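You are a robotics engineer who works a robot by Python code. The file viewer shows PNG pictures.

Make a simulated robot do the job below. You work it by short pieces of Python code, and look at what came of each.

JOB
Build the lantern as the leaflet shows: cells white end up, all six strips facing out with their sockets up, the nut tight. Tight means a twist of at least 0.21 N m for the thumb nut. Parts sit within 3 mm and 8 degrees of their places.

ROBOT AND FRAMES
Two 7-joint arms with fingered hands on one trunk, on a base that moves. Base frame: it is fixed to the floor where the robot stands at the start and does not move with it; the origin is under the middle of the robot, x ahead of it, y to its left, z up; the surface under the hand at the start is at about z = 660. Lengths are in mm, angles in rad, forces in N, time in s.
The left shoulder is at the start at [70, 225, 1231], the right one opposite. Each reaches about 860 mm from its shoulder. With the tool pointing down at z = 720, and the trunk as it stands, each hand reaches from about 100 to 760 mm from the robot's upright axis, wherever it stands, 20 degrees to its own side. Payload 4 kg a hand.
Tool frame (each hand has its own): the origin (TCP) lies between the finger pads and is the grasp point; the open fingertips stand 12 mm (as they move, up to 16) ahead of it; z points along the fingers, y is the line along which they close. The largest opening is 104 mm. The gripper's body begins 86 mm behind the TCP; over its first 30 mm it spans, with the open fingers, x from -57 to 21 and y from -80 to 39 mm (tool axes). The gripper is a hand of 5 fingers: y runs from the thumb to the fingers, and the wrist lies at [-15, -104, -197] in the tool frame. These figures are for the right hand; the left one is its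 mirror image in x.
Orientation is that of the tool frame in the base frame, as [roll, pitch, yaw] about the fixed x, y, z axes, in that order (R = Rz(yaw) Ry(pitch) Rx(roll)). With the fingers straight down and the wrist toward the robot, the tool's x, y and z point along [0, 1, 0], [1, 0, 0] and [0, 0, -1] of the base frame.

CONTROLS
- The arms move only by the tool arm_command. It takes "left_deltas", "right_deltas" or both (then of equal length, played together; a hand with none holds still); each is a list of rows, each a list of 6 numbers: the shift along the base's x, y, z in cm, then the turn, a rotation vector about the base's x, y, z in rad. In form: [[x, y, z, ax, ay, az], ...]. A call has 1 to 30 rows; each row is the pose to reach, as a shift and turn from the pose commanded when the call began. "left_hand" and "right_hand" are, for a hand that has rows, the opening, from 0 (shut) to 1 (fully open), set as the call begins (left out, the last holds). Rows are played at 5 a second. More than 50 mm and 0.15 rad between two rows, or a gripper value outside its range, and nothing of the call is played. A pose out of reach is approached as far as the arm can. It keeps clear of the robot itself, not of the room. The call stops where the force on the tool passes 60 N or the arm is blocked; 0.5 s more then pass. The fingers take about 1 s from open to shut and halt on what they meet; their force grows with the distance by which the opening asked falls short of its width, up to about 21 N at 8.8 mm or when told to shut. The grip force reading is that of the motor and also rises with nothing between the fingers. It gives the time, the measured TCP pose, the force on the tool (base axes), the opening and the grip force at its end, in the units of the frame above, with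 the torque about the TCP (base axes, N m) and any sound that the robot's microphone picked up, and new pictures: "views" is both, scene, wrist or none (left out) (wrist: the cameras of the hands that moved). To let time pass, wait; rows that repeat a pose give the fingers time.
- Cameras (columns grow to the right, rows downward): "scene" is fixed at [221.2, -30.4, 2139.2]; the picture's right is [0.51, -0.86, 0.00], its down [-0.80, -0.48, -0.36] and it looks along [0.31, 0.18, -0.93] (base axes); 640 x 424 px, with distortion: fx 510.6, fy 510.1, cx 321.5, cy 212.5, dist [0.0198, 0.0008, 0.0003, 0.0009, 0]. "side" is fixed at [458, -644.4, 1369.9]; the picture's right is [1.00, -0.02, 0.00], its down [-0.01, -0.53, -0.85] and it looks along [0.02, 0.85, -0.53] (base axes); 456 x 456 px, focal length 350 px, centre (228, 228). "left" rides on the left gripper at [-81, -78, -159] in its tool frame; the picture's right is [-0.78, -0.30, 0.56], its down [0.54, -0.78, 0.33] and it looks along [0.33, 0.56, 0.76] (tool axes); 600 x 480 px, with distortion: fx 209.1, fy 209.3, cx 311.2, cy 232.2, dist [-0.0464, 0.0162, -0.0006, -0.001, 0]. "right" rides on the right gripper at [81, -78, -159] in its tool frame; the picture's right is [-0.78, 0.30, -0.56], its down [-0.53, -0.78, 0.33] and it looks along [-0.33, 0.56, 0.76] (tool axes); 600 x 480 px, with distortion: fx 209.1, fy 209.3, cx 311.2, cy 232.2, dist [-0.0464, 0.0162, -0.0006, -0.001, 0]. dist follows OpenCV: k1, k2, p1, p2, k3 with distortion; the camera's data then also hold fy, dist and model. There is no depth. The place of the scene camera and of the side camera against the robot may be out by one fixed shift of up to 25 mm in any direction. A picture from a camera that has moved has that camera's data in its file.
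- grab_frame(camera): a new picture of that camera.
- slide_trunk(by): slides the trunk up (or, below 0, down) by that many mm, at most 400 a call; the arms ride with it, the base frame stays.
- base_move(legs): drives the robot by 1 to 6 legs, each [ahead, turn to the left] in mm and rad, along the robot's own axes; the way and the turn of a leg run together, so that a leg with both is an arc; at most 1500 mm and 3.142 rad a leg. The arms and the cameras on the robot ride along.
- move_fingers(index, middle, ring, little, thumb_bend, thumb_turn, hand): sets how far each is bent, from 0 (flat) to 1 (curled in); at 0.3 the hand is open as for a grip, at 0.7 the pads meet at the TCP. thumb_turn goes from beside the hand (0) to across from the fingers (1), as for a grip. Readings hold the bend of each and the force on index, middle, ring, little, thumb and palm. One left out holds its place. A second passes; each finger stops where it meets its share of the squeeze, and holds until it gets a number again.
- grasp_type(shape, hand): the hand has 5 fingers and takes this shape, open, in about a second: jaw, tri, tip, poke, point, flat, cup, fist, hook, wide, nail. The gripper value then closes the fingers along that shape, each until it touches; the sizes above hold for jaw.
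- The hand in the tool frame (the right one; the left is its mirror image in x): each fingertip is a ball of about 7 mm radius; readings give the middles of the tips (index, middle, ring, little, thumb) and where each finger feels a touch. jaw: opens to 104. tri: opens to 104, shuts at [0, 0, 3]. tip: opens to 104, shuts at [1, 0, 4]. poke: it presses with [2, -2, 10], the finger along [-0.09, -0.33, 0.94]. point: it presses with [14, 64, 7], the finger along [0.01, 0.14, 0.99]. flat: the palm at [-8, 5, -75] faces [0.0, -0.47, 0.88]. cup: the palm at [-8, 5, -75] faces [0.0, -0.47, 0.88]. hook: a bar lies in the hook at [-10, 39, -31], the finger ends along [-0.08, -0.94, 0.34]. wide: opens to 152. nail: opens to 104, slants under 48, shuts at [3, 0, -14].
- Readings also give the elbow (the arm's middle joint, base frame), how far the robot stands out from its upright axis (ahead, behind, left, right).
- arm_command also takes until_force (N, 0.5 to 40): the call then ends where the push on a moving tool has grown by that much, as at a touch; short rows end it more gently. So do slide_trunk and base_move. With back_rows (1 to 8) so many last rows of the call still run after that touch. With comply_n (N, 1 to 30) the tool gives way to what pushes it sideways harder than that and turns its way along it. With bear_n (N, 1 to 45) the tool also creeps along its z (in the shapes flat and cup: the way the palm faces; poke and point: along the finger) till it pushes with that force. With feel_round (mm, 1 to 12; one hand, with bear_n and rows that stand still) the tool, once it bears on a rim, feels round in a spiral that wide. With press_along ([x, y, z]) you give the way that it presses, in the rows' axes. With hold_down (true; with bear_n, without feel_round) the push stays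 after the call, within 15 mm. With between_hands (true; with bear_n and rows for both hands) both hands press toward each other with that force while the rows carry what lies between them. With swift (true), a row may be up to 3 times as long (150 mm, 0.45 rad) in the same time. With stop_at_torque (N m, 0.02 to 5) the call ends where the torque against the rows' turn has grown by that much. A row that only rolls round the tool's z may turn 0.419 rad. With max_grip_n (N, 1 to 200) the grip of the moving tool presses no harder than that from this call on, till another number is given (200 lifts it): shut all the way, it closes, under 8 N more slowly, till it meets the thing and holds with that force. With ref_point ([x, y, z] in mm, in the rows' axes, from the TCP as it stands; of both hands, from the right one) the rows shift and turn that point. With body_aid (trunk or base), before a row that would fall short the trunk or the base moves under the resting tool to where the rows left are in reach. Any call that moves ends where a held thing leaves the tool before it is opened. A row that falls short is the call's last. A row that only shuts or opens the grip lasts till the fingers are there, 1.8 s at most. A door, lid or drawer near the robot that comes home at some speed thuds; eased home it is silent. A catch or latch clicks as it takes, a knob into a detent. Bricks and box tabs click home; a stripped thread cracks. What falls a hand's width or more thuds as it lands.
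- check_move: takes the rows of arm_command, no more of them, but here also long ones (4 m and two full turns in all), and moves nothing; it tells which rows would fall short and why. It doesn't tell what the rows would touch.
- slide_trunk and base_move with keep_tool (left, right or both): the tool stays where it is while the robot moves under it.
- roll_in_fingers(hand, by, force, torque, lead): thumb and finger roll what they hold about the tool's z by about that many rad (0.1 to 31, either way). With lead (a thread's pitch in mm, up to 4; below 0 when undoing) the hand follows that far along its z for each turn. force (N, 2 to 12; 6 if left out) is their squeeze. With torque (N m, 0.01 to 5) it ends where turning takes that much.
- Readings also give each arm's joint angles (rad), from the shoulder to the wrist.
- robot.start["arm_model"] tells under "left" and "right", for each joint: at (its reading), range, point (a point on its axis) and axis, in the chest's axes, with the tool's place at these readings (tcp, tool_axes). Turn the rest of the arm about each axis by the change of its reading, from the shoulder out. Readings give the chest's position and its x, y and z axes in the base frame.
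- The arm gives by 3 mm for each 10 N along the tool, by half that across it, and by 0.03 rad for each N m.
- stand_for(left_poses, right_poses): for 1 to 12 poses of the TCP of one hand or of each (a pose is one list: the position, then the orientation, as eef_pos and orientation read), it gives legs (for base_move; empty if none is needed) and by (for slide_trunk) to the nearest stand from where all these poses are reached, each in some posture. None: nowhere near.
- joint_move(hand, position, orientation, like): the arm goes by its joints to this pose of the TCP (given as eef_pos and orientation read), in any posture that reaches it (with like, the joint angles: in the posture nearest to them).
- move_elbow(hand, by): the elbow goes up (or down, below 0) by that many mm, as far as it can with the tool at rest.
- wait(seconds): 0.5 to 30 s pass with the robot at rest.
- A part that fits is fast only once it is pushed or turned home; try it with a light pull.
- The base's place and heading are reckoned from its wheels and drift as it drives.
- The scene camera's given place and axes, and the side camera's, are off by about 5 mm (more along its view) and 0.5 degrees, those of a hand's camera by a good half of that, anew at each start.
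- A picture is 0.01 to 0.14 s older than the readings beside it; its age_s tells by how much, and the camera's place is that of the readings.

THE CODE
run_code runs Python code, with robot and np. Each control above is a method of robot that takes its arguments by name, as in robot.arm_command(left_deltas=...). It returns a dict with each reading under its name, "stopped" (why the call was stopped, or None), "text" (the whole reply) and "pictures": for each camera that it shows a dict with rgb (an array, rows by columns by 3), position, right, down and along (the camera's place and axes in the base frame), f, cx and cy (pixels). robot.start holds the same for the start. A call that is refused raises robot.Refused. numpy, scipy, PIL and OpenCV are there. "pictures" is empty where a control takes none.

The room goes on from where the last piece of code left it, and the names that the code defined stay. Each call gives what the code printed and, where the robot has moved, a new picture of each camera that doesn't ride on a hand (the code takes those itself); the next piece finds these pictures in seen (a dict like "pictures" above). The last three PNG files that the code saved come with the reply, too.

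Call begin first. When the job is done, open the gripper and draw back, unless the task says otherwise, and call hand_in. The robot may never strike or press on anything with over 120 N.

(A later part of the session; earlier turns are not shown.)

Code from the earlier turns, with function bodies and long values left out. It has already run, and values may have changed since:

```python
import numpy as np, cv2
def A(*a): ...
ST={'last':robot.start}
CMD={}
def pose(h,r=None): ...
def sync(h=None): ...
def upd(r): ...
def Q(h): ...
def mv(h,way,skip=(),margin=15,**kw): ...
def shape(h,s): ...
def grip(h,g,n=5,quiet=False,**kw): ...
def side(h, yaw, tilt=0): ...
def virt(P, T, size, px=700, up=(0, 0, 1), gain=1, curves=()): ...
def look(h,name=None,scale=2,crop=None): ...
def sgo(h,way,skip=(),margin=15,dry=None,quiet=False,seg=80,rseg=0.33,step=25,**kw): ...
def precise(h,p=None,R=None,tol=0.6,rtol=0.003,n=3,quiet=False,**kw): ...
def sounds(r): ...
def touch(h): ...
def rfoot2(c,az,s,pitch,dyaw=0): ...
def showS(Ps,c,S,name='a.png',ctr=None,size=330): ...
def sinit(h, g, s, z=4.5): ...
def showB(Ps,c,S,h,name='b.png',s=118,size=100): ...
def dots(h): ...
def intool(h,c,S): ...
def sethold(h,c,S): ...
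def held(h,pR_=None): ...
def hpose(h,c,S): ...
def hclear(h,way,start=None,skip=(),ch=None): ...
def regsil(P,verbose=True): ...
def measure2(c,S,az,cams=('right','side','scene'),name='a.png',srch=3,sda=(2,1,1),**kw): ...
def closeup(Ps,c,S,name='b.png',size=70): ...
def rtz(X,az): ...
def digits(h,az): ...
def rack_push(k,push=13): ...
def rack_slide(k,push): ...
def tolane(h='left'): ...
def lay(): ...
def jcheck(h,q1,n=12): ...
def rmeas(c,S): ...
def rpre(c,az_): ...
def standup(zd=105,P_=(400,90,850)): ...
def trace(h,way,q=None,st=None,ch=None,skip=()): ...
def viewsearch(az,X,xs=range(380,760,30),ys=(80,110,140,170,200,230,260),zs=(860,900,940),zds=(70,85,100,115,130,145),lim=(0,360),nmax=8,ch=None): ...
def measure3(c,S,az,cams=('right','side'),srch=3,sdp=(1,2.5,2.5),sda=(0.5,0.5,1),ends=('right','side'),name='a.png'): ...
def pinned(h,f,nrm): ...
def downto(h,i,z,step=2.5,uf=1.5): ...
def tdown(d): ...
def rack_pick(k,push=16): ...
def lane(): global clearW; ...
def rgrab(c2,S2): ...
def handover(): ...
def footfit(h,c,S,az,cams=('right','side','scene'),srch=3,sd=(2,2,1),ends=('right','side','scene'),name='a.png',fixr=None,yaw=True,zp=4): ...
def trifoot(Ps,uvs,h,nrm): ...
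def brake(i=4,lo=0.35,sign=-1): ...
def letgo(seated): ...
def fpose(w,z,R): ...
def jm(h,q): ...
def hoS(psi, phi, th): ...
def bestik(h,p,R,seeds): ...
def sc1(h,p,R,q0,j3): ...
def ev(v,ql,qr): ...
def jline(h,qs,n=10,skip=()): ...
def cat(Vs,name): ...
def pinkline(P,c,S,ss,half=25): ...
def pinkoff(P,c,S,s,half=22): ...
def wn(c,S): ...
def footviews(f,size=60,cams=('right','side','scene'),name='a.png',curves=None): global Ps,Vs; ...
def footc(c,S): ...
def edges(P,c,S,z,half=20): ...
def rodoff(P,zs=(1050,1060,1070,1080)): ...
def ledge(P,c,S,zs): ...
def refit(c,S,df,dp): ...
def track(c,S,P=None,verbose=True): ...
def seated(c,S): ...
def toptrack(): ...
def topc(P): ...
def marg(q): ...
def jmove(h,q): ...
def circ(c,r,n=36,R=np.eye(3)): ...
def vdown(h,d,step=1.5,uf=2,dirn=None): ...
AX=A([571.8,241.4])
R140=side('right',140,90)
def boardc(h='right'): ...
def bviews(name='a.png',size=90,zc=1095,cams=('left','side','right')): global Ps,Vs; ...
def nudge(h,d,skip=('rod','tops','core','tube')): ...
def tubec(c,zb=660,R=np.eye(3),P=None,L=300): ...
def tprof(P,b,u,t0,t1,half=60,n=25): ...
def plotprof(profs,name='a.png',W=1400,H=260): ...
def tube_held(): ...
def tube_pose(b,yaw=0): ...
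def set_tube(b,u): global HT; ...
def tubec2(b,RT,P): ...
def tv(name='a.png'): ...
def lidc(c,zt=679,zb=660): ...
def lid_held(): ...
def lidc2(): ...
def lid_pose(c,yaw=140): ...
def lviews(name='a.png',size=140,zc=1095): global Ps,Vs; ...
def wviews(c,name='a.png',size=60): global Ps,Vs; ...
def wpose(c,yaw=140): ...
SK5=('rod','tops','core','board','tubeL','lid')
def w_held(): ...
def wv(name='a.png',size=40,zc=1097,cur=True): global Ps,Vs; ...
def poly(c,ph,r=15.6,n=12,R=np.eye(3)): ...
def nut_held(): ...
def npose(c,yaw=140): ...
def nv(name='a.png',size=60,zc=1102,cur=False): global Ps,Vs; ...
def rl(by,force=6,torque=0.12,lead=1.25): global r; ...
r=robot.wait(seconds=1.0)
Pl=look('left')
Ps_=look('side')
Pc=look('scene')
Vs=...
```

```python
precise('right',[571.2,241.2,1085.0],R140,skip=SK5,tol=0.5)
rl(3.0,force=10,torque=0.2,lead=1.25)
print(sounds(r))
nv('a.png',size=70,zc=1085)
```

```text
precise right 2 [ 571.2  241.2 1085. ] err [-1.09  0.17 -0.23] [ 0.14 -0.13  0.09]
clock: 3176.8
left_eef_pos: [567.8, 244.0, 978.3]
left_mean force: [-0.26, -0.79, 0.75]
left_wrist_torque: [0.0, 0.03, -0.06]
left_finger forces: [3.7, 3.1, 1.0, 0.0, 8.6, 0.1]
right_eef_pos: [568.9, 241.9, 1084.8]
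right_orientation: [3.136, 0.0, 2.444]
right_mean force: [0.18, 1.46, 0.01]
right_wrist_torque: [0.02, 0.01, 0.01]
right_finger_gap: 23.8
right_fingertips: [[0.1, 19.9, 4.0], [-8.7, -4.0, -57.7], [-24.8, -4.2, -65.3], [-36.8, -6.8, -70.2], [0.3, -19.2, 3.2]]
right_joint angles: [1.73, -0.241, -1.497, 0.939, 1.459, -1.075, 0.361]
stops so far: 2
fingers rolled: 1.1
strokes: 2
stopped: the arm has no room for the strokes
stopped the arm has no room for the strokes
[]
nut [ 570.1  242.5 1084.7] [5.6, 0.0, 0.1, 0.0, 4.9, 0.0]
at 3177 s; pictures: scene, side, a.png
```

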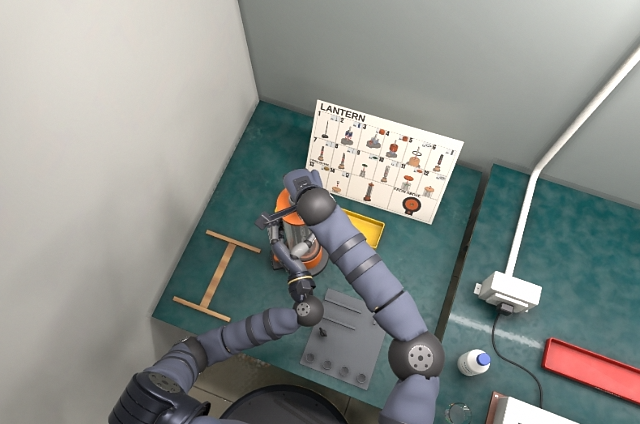

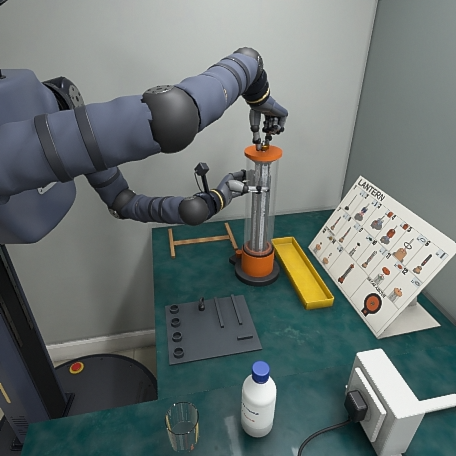

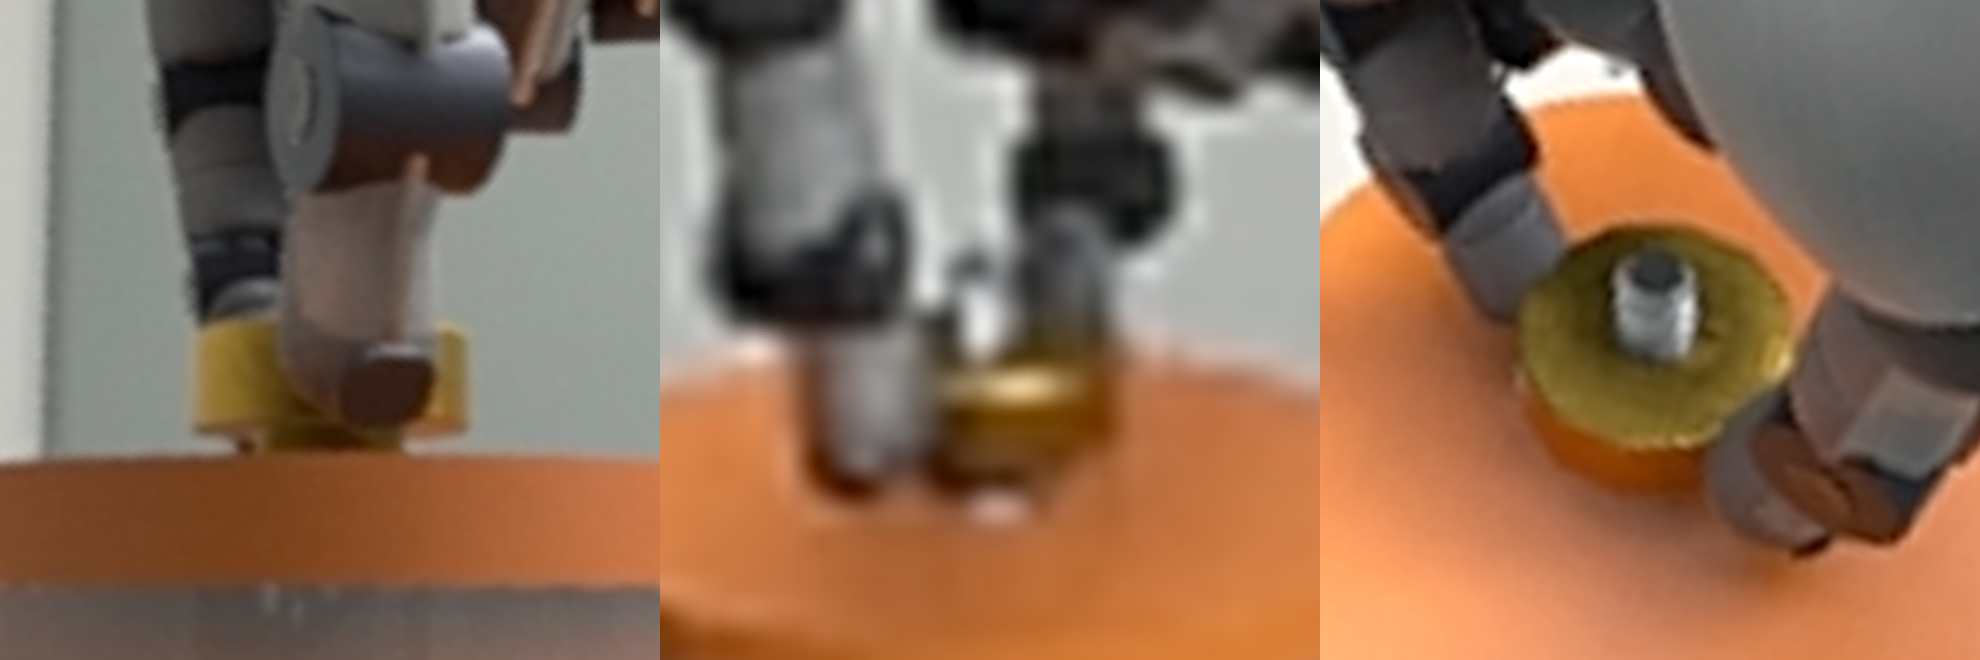

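```python
def tq(n=6):
    T=[];F=[];TL=[];FL=[]
    for i in range(n):
        r=upd(robot.wait(seconds=0.5)); T.append(r['right_wrist_torque']);F.append(r['right_mean force']);TL.append(r['left_wrist_torque']);FL.append(r['left_mean force'])
    return np.mean(T,0),np.mean(F,0),np.mean(TL,0),np.mean(FL,0),np.std(T,0)
r=grip('right',0.46); print(r['right_finger_gap'],touch('right')[0])
P0=A([571.0,241.3,1085.0])
print([np.round(x,3) for x in tq(8)])
d=sgo('right',[(P0,side('right',158,90))],skip=SK5,dry=(Q('right'),pose('right'),None))
for y in (148,138,128,118):
    d=sgo('right',[(P0,side('right',y,90))],skip=SK5,dry=d[:3])
```

```text
R t=3179 p [569.0, 242.0, 1084.8] F [-0.8, -0.7, -0.1] T [0.0, 0.02, 0.0] gap 47.0 grip 0.1 ff [0.0, 0.0, 0.0, 0.0, 0.0, 0.1]  
47.0 [0.0, 0.0, 0.0, 0.0, 0.0, 0.1]
[array([ 0.006, -0.01 ,  0.001]), array([-0.027,  0.019,  0.166]), array([ 0.025,  0.014, -0.084]), array([-0.43 , -0.238,  0.28 ]), array([0.021, 0.014, 0.018])]
dry [ 571.  241. 1085.] (82.4, 'arm') 0.0 elbow moves [] [ 1.68 -0.27 -1.39  0.8   1.62 -1.11 -0.13] elbow [ 382. -119. 1228.] arm/body 171 191
dry [ 571.  241. 1085.] (83.1, 'arm') 0 elbow moves [] [ 1.71 -0.25 -1.46  0.89  1.53 -1.08  0.15] elbow [ 383. -126. 1236.] arm/body 173 192
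dry [ 571.  241. 1085.] (84.7, 'arm') 0 elbow moves [] [ 1.74 -0.25 -1.51  0.94  1.45 -1.08  0.41] elbow [ 381. -126. 1246.] arm/body 172 190
dry [ 571.  241. 1085.] (86.6, 'arm') 0 elbow moves [] [ 1.78 -0.26 -1.56  0.96  1.39 -1.11  0.65] elbow [ 377. -120. 1255.] arm/body 170 187
dry [ 571.  241. 1085.] (88.5, 'arm') 0 elbow moves [] [ 1.81 -0.3  -1.6   0.96  1.34 -1.17  0.86] elbow [ 372. -109. 1263.] arm/body 168 181
at 3183 s; pictures: scene, side
```

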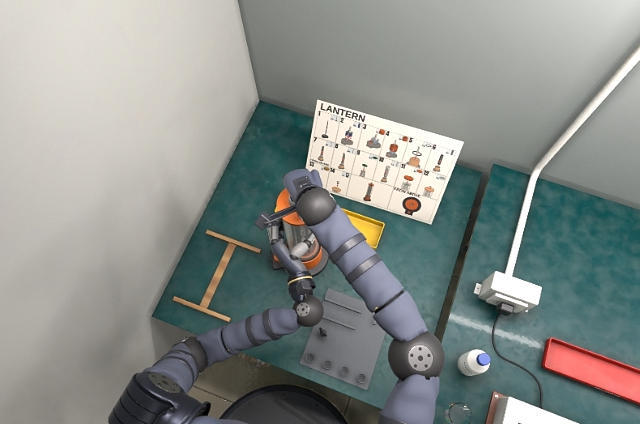

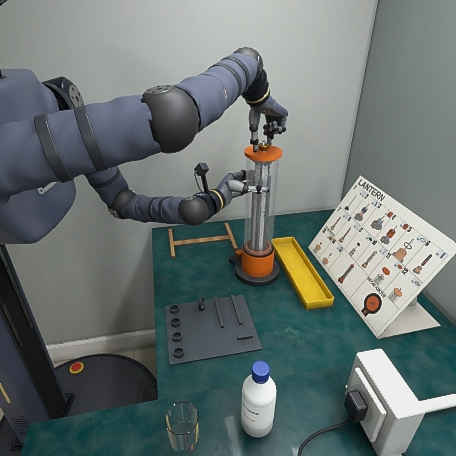

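```python
mv('right',[(P0,side('right',158,90))],skip=SK5,step=10)
precise('right',P0,side('right',158,90),skip=SK5,tol=0.5)
r=grip('right',0.0,max_grip_n=8); print(touch('right'))
print([np.round(x,3) for x in tq(3)])
nv('a.png',size=70,zc=1085)
```

```text
R t=3184 p [570.9, 242.3, 1085.0] F [0.3, -0.3, -0.2] T [-0.05, -0.03, -0.01] gap 47.0 grip 0.1 ff [0.0, 0.0, 0.1, 0.1, 0.0, 0.1]  
precise right 2 [ 571.   241.3 1085. ] err [ 0.65 -0.73 -0.02] [ 0.02 -0.28  0.02]
R t=3189 p [569.9, 241.4, 1084.8] F [-0.3, 1.3, -0.1] T [0.01, -0.04, -0.04] gap 21.9 grip 8.0 ff [8.4, 0.1, 0.0, 0.0, 7.1, 0.0]  
[[8.4, 0.1, 0.0, 0.0, 7.1, 0.0], [[0.9, 19.3, 3.7], [-8.1, -3.3, -57.3], [-25.3, -6.4, -62.8], [-36.0, -7.0, -68.9], [0.4, -19.0, 3.5]], [[-0.4, 14.6, 4.5], None, None, None, [0.7, -13.4, 3.2]]]
[array([ 0.027,  0.   , -0.007]), array([ 0.237,  1.05 , -0.073]), array([ 0.05 , -0.003, -0.027]), array([-0.587, -0.42 ,  0.067]), array([0.017, 0.008, 0.005])]
nut [ 570.9  241.9 1084.3] [8.3, 0.1, 0.0, 0.0, 7.2, 0.0]
at 3190 s; pictures: scene, side, a.png
```

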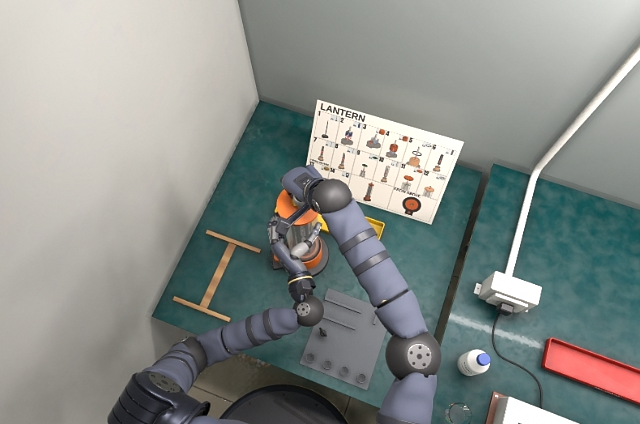

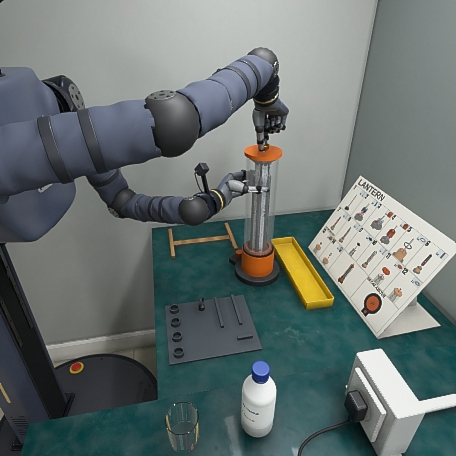

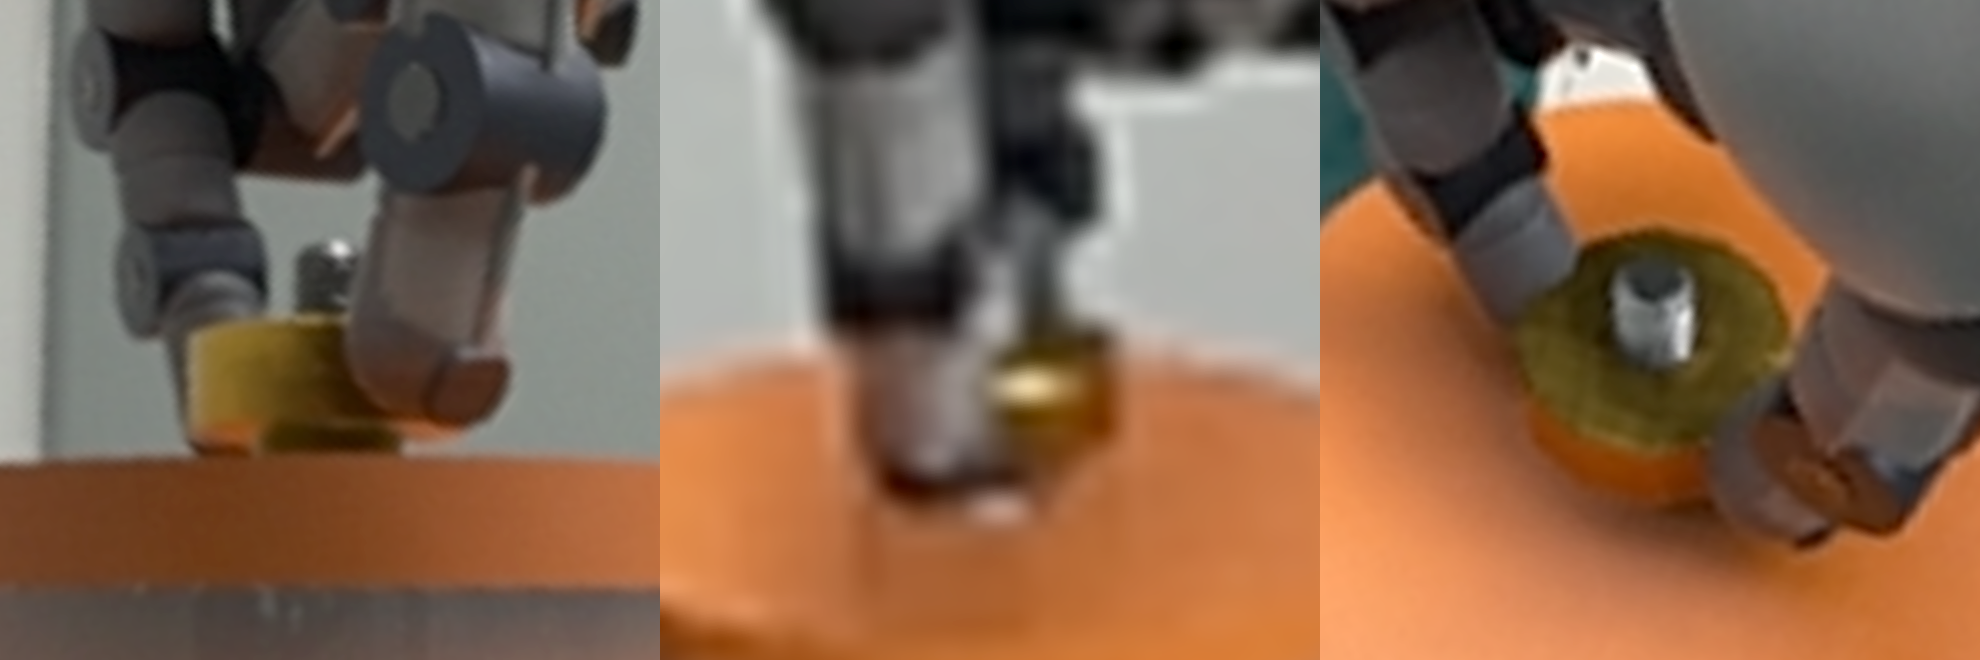

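```python
r=grip('right',0.0,max_grip_n=18); print(touch('right'))
YAW=158.0
def step_turn(d=4,n=4):
    global YAW,r
    YAW-=d
    r=mv('right',[(P0,side('right',YAW,90))],skip=SK5,step=10,quiet=True,hold=2)
    s=sounds(r)
    T,F,TL,FL,sd=tq(n)
    L=ST['last']
    print('yaw %.0f meas %.1f'%(YAW,np.degrees(L['right_orientation'][2])),'T',T.round(3),'F',F.round(1),'| TL',TL.round(3),'FL',FL.round(1),'ff',L['right_finger forces'][0],L['right_finger forces'][4],'tips',L['right_fingertips'][0],L['right_fingertips'][4],s,r['stopped'])
    return T[2]
for i in range(4):
    t=step_turn(4)
    if abs(t)>0.2: break
nv('a.png',size=70,zc=1085)
```

```text
R t=3192 p [569.7, 241.6, 1084.7] F [-0.4, 2.0, 0.0] T [0.02, -0.02, 0.06] gap 20.4 grip 18.2 ff [18.0, 0.1, 0.0, 0.0, 16.5, 0.0]  
[[18.0, 0.1, 0.0, 0.0, 16.5, 0.0], [[-0.5, 18.0, 4.3], [-8.3, -3.1, -59.3], [-25.3, -4.2, -64.3], [-36.4, -4.7, -71.1], [0.5, -18.3, 2.0]], [[0.4, 13.8, 4.3], None, None, None, [1.1, -12.9, 2.9]]]
yaw 154 meas 154.0 T [0.032 0.002 0.132] F [-1.1  1.9  0.2] | TL [ 0.048  0.003 -0.112] FL [-0.2 -0.8  0.3] ff 18.8 17.0 tips [-0.5, 18.0, 4.3] [-0.5, -18.3, 3.4] [] None
yaw 150 meas 150.3 T [0.005 0.005 0.198] F [-0.5  2.5  1. ] | TL [ 0.015 -0.008 -0.092] FL [ 0.4 -1.   0.4] ff 19.3 17.3 tips [1.2, 18.3, 4.3] [-0.1, -17.8, 2.6] [] None
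yaw 146 meas 146.3 T [0.018 0.025 0.232] F [1.5 2.2 0.7] | TL [ 0.025 -0.015 -0.145] FL [-0.8 -0.6  0.4] ff 19.8 17.3 tips [1.2, 18.3, 4.3] [-0.1, -17.8, 2.6] [] None
nut [ 570.9  242.8 1084.5] [19.8, 0.0, 0.0, 0.0, 17.3, 0.1]
at 3200 s; pictures: scene, side, a.png
```

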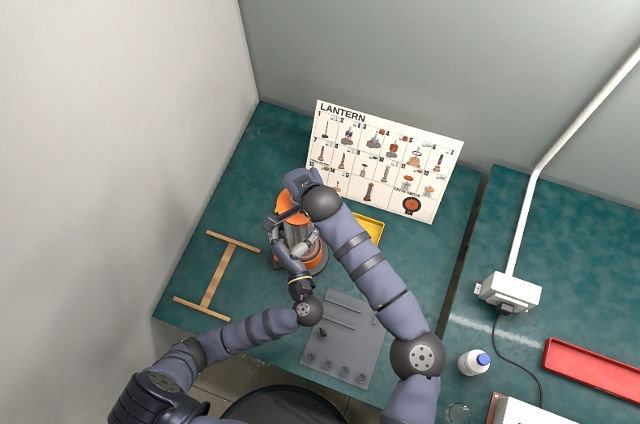

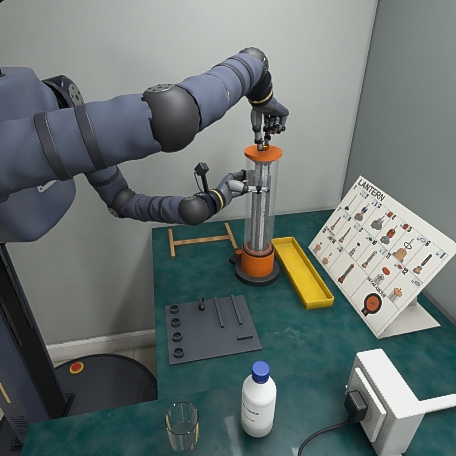

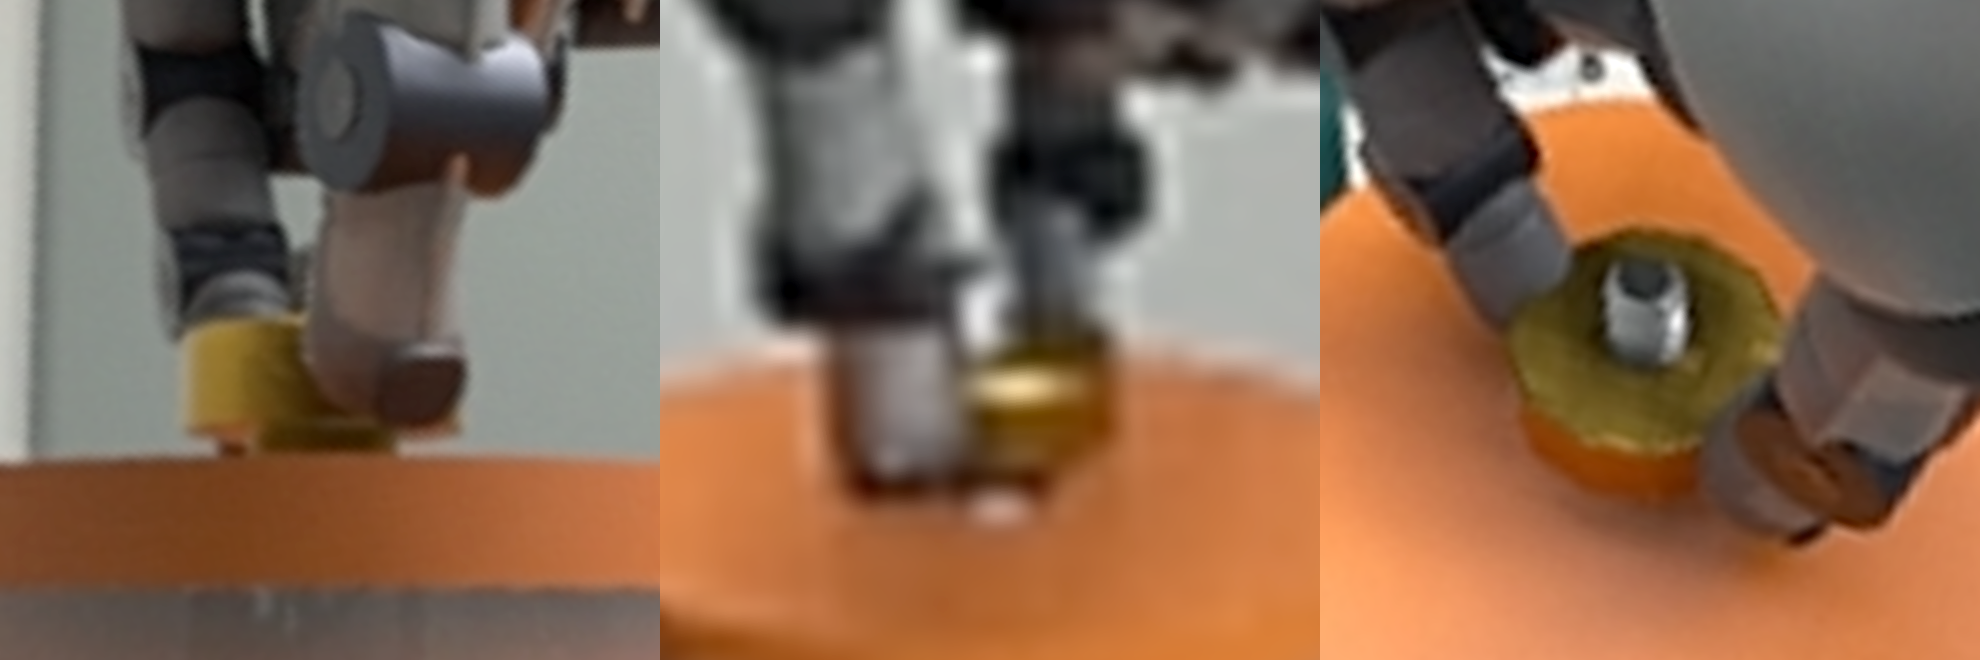

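```python
Pb0=look('side'); Pl0=look('left')
for i in range(4):
    t=step_turn(3,n=5)
    if abs(t)>0.28: break
nv('a.png',size=70,zc=1085)
Pb1=look('side'); Pl1=look('left')
cat([virt(P,A([*AX,690]),220,px=500,gain=1.3) for P in (Pb0,Pb1)]+[virt(P,A([*AX,1020]),110,px=500,gain=1.3) for P in (Pl0,Pl1)],'b.png')
```

```text
yaw 143 meas 142.5 T [0.116 0.016 0.004] F [-0.3  0.9 15.4] | TL [ 0.006  0.026 -0.09 ] FL [-0.5  0.8  0. ] ff 7.0 9.3 tips [3.9, 7.7, 1.6] [3.8, -6.5, 1.7] [] None
yaw 140 meas 139.7 T [0.112 0.052 0.02 ] F [-1.5  1.8 15.4] | TL [-0.018 -0.004 -0.088] FL [ 0.3 -1.1 -0.1] ff 5.2 2.1 tips [4.8, 7.8, 1.8] [4.2, -6.1, 1.7] [] None
yaw 137 meas 136.7 T [0.12  0.03  0.014] F [-0.6  2.3 14.6] | TL [ 0.016  0.016 -0.082] FL [-0.1  0.6  0.1] ff 2.8 0.6 tips [4.4, 7.8, 2.5] [6.1, -5.8, 1.2] [] None
yaw 134 meas 133.8 T [0.124 0.05  0.004] F [-1.8  2.6 17. ] | TL [ 0.034  0.008 -0.084] FL [0.5 0.6 0.1] ff 2.6 0.9 tips [4.4, 7.8, 2.5] [4.9, -6.0, 0.9] [] None
nut [ 570.2  243.  1094.6] [2.6, 0.0, 0.1, 0.0, 0.9, 0.1]
at 3213 s; pictures: scene, side, a.png, b.png
```

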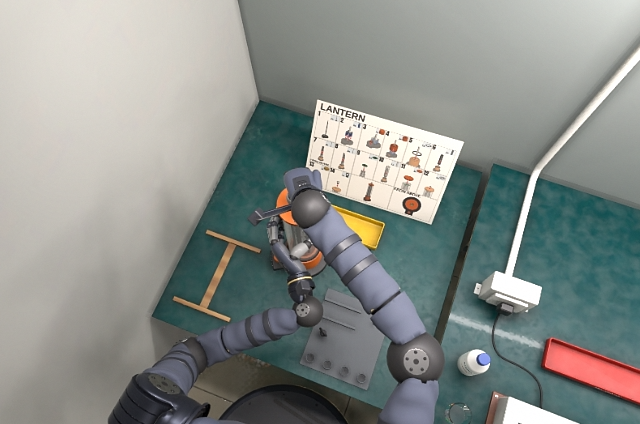

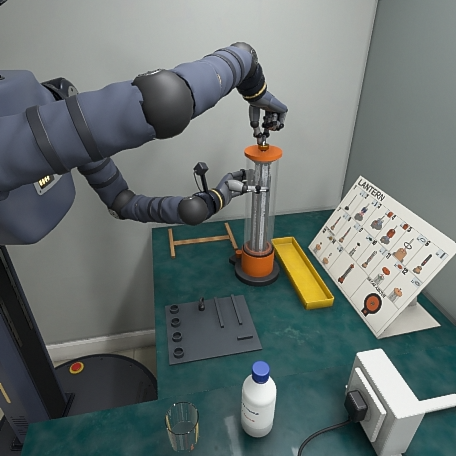

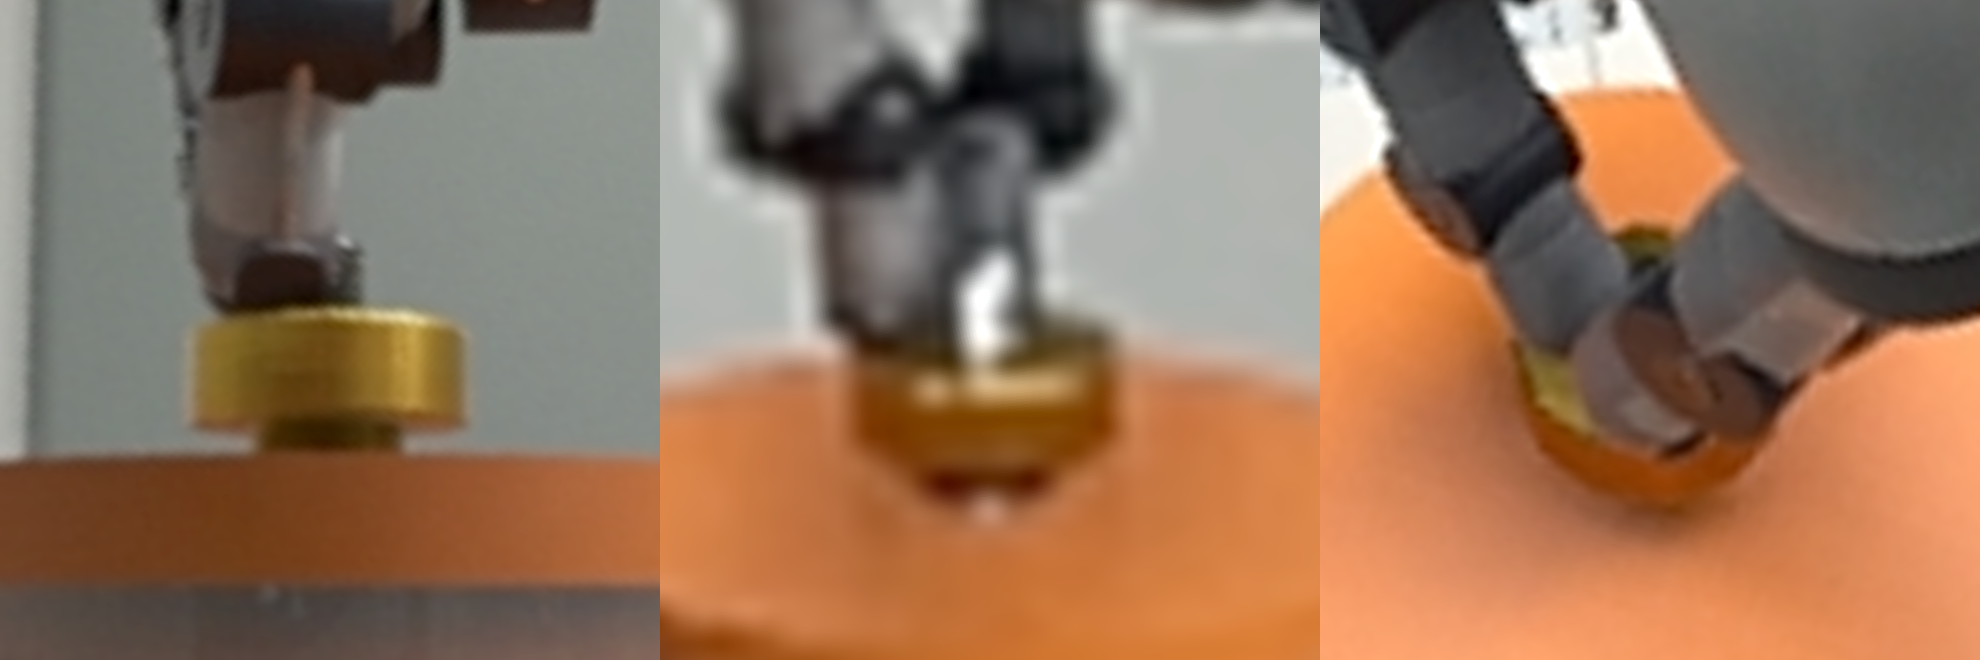

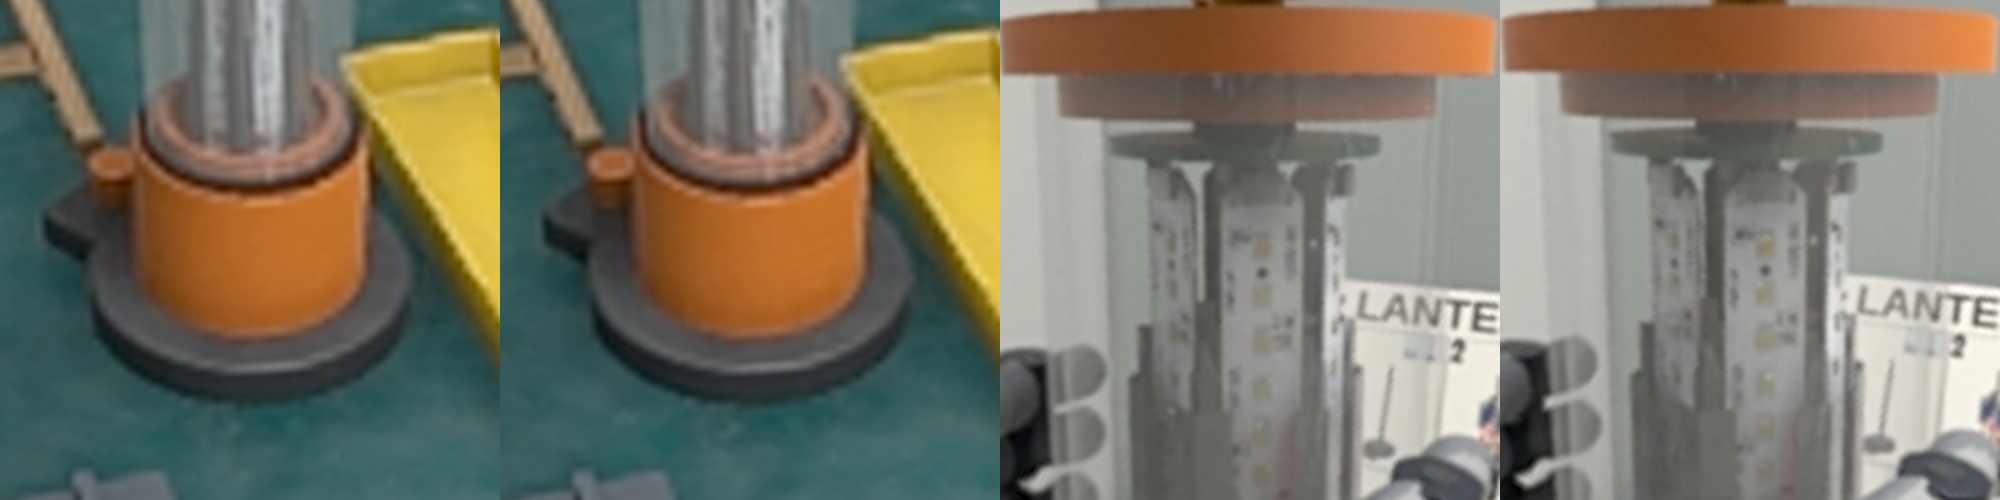

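```python
print(CMD['right'][0],pose('right')[0])
Rn=side('right',134,90)
r=mv('right',[(A([571.0,241.3,1104.0]),Rn)],skip=SK5,step=8)
r=grip('right',0.5,max_grip_n=8)
print([np.round(x,3) for x in tq(4)])
nv('a.png',size=70,zc=1085)
```

```text
[ 571.   241.3 1085. ] [ 570.   242.8 1095.5]
R t=3214 p [570.6, 241.2, 1104.2] F [-0.9, 0.3, 1.2] T [0.04, -0.04, 0.01] gap 0.0 grip 4.8 ff [0.6, 0.1, 0.0, 0.0, 0.1, 0.1] STOP: stopped in row 3 (right hand): the held thing left the tool; the commanded pose is now the measured one 
Traceback (most recent call last):
  File "code578", line 3, in <module>
    r=mv('right',[(A([571.0,241.3,1104.0]),Rn)],skip=SK5,step=8)
RuntimeError: stopped stopped in row 3 (right hand): the held thing left the tool; the commanded pose is now the measured one
at 3214 s; pictures: scene, side
```

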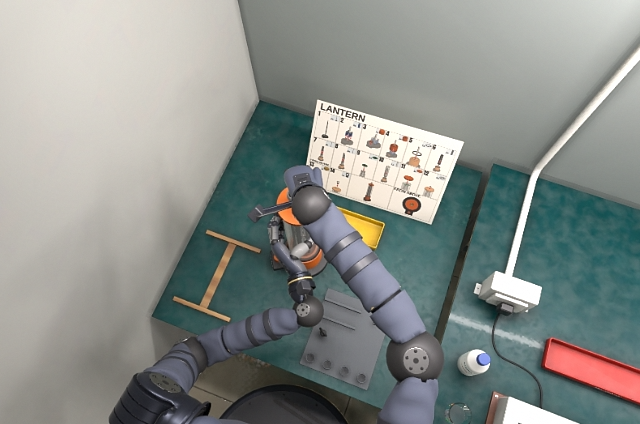

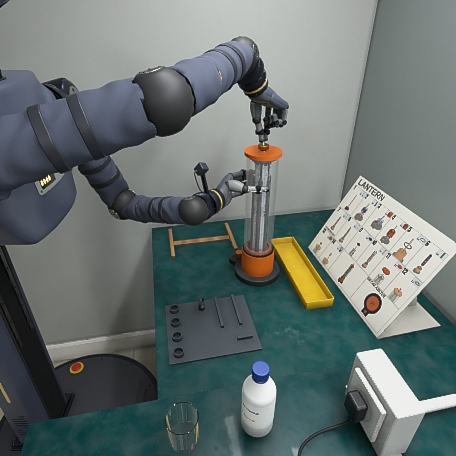

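```python
sync('right')
r=mv('right',[(A([571.0,241.3,1120.0]),side('right',146,90))],skip=SK5,step=10)
shape('right','tri')
r=grip('right',0.42,max_grip_n=8); print(touch('right'))
r=grip('right',0.27); print(r['right_finger_gap'],touch('right'))
r=grip('right',0.46); print(r['right_finger_gap'],touch('right'))
nv('a.png',size=70,zc=1085)
```

```text
R t=3215 p [571.8, 240.8, 1119.3] F [-0.5, 0.4, -0.2] T [0.02, 0.02, -0.01] gap 0.0 grip 10.2 ff [0.0, 0.0, 0.0, 0.1, 0.1, 0.1]  
R t=3219 p [571.7, 240.9, 1119.1] F [-0.1, 0.3, 0.4] T [-0.04, -0.02, -0.01] gap 43.9 grip 0.0 ff [0.0, 0.0, 0.0, 0.1, 0.0, 0.0]  
[[0.0, 0.0, 0.0, 0.1, 0.0, 0.0], [[9.2, 28.9, 4.2], [-8.8, 29.0, 4.7], [-24.9, -7.0, -55.3], [-37.7, -8.0, -62.1], [-0.4, -30.4, 3.0]], [[-0.1, 3.5, 10.4], None, None, None, None]]
R t=3220 p [571.8, 240.9, 1119.1] F [0.5, -0.9, 0.0] T [-0.02, 0.02, -0.03] gap 28.2 grip 0.0 ff [0.1, 0.1, 0.1, 0.0, 0.1, 0.0]  
28.2 [[0.1, 0.1, 0.1, 0.0, 0.1, 0.0], [[8.8, 20.8, 4.2], [-9.0, 21.2, 4.4], [-24.9, -7.0, -55.3], [-36.9, -8.5, -61.3], [0.2, -22.9, 2.2]], [[-0.1, 3.5, 10.4], None, None, None, None]]
R t=3222 p [571.8, 240.9, 1119.1] F [-0.6, 0.5, 0.0] T [-0.03, 0.0, -0.01] gap 45.9 grip 0.1 ff [0.0, 0.1, 0.0, 0.0, 0.1, 0.0]  
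45.9 [[0.0, 0.1, 0.0, 0.0, 0.1, 0.0], [[9.0, 31.2, 4.8], [-8.6, 31.1, 3.6], [-24.9, -7.0, -55.3], [-36.9, -8.5, -61.3], [-0.2, -31.2, 3.1]], [[-0.1, 3.5, 10.4], None, None, None, None]]
nut [ 571.9  241.5 1119.4] [0.0, 0.1, 0.0, 0.0, 0.1, 0.0]
at 3222 s; pictures: scene, side, a.png
```

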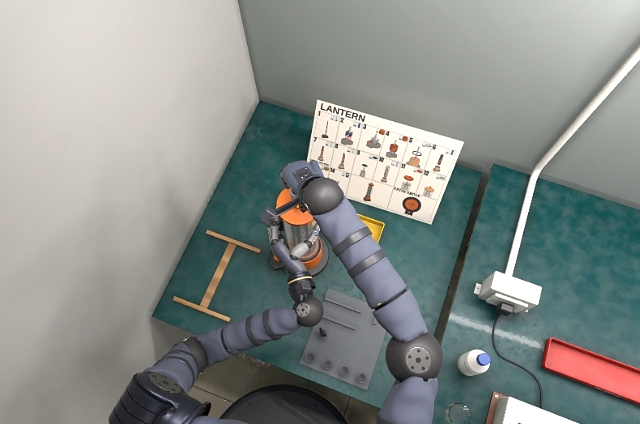

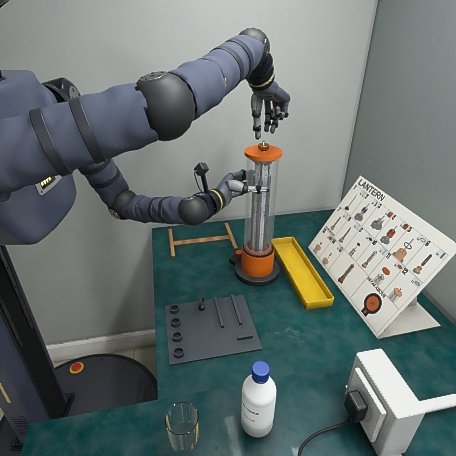

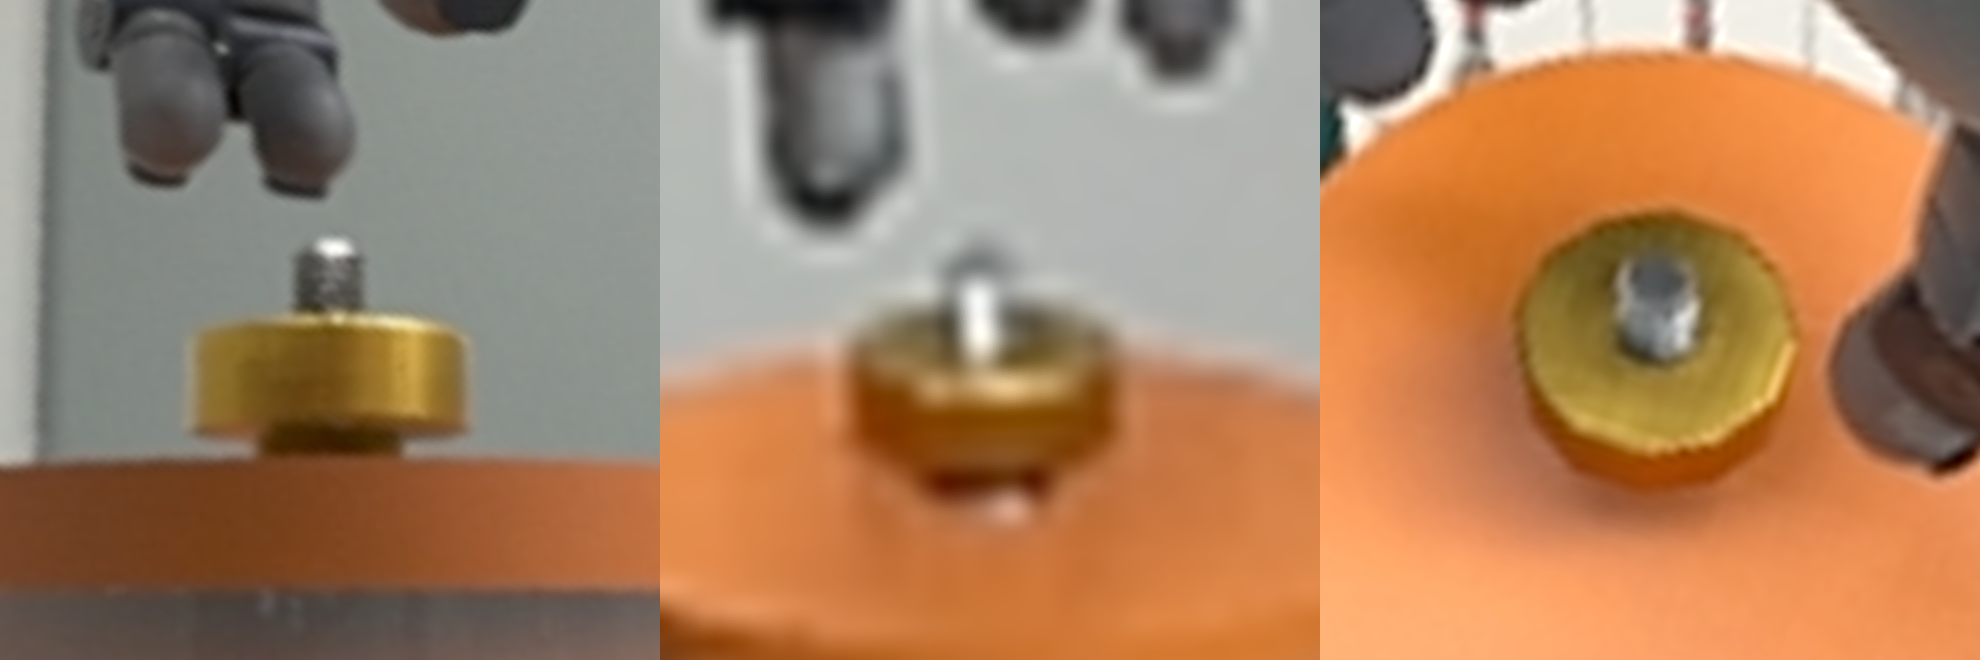

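```python
R158=side('right',158,90)
mv('right',[(A([571.0,241.3,1100.0]),R158)],skip=SK5,step=10)
precise('right',[571.0,241.3,1092.0],R158,skip=SK5,tol=0.5)
P0=A([571.0,241.3,1083.0])
r=mv('right',[(P0,R158)],skip=SK5,step=2,until_force=2.0)
precise('right',P0,R158,skip=SK5,tol=0.5)
print([np.round(x,3) for x in tq(3)],touch('right')[0])
r=grip('right',0.0,max_grip_n=8); print(touch('right'))
print([np.round(x,3) for x in tq(3)])
nv('a.png',size=70,zc=1085)
```

```text
R t=3223 p [570.2, 241.7, 1099.6] F [0.8, -0.2, -0.2] T [0.01, 0.05, 0.0] gap 45.9 grip 0.2 ff [0.1, 0.1, 0.0, 0.1, 0.1, 0.0]  
precise right 2 [ 571.   241.3 1092. ] err [ 0.23 -0.6   1.16] [-0.51  0.11 -0.01]
R t=3227 p [570.5, 242.5, 1082.3] F [0.4, 0.4, 0.1] T [0.01, 0.01, -0.01] gap 45.9 grip 0.0 ff [0.0, 0.0, 0.0, 0.0, 0.0, 0.1]  
precise right 2 [ 571.   241.3 1083. ] err [ 0.56  0.21 -0.43] [ 0.18 -0.08  0.06]
[array([ 0.017, -0.01 , -0.013]), array([-0.037,  0.057, -0.14 ]), array([ 0.013,  0.013, -0.07 ]), array([-0.093, -0.033,  1.403]), array([0.012, 0.022, 0.009])] [0.1, 0.0, 0.0, 0.0, 0.0, 0.0]
R t=3233 p [570.9, 241.6, 1085.1] F [3.1, 4.3, 5.6] T [0.02, -0.06, -0.03] gap 0.0 grip 3.4 ff [0.0, 0.0, 0.0, 0.0, 0.0, 0.0]  
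[[0.0, 0.0, 0.0, 0.0, 0.0, 0.0], [[12.1, 13.9, 7.0], [-8.7, 17.3, 7.6], [-24.9, -7.0, -55.3], [-36.9, -8.5, -61.3], [0.2, -21.7, 7.0]], [[-0.1, 3.5, 10.4], None, None, None, None]]
[array([ 0.063, -0.05 , -0.013]), array([0.41 , 5.34 , 4.377]), array([ 0.01 ,  0.02 , -0.037]), array([ 0.123, -1.893,  0.287]), array([0.009, 0.008, 0.012])]
nut [ 569.5  244.8 1084.8] [0.0, 0.1, 0.0, 0.1, 0.0, 0.0]
at 3235 s; pictures: scene, side, a.png
```

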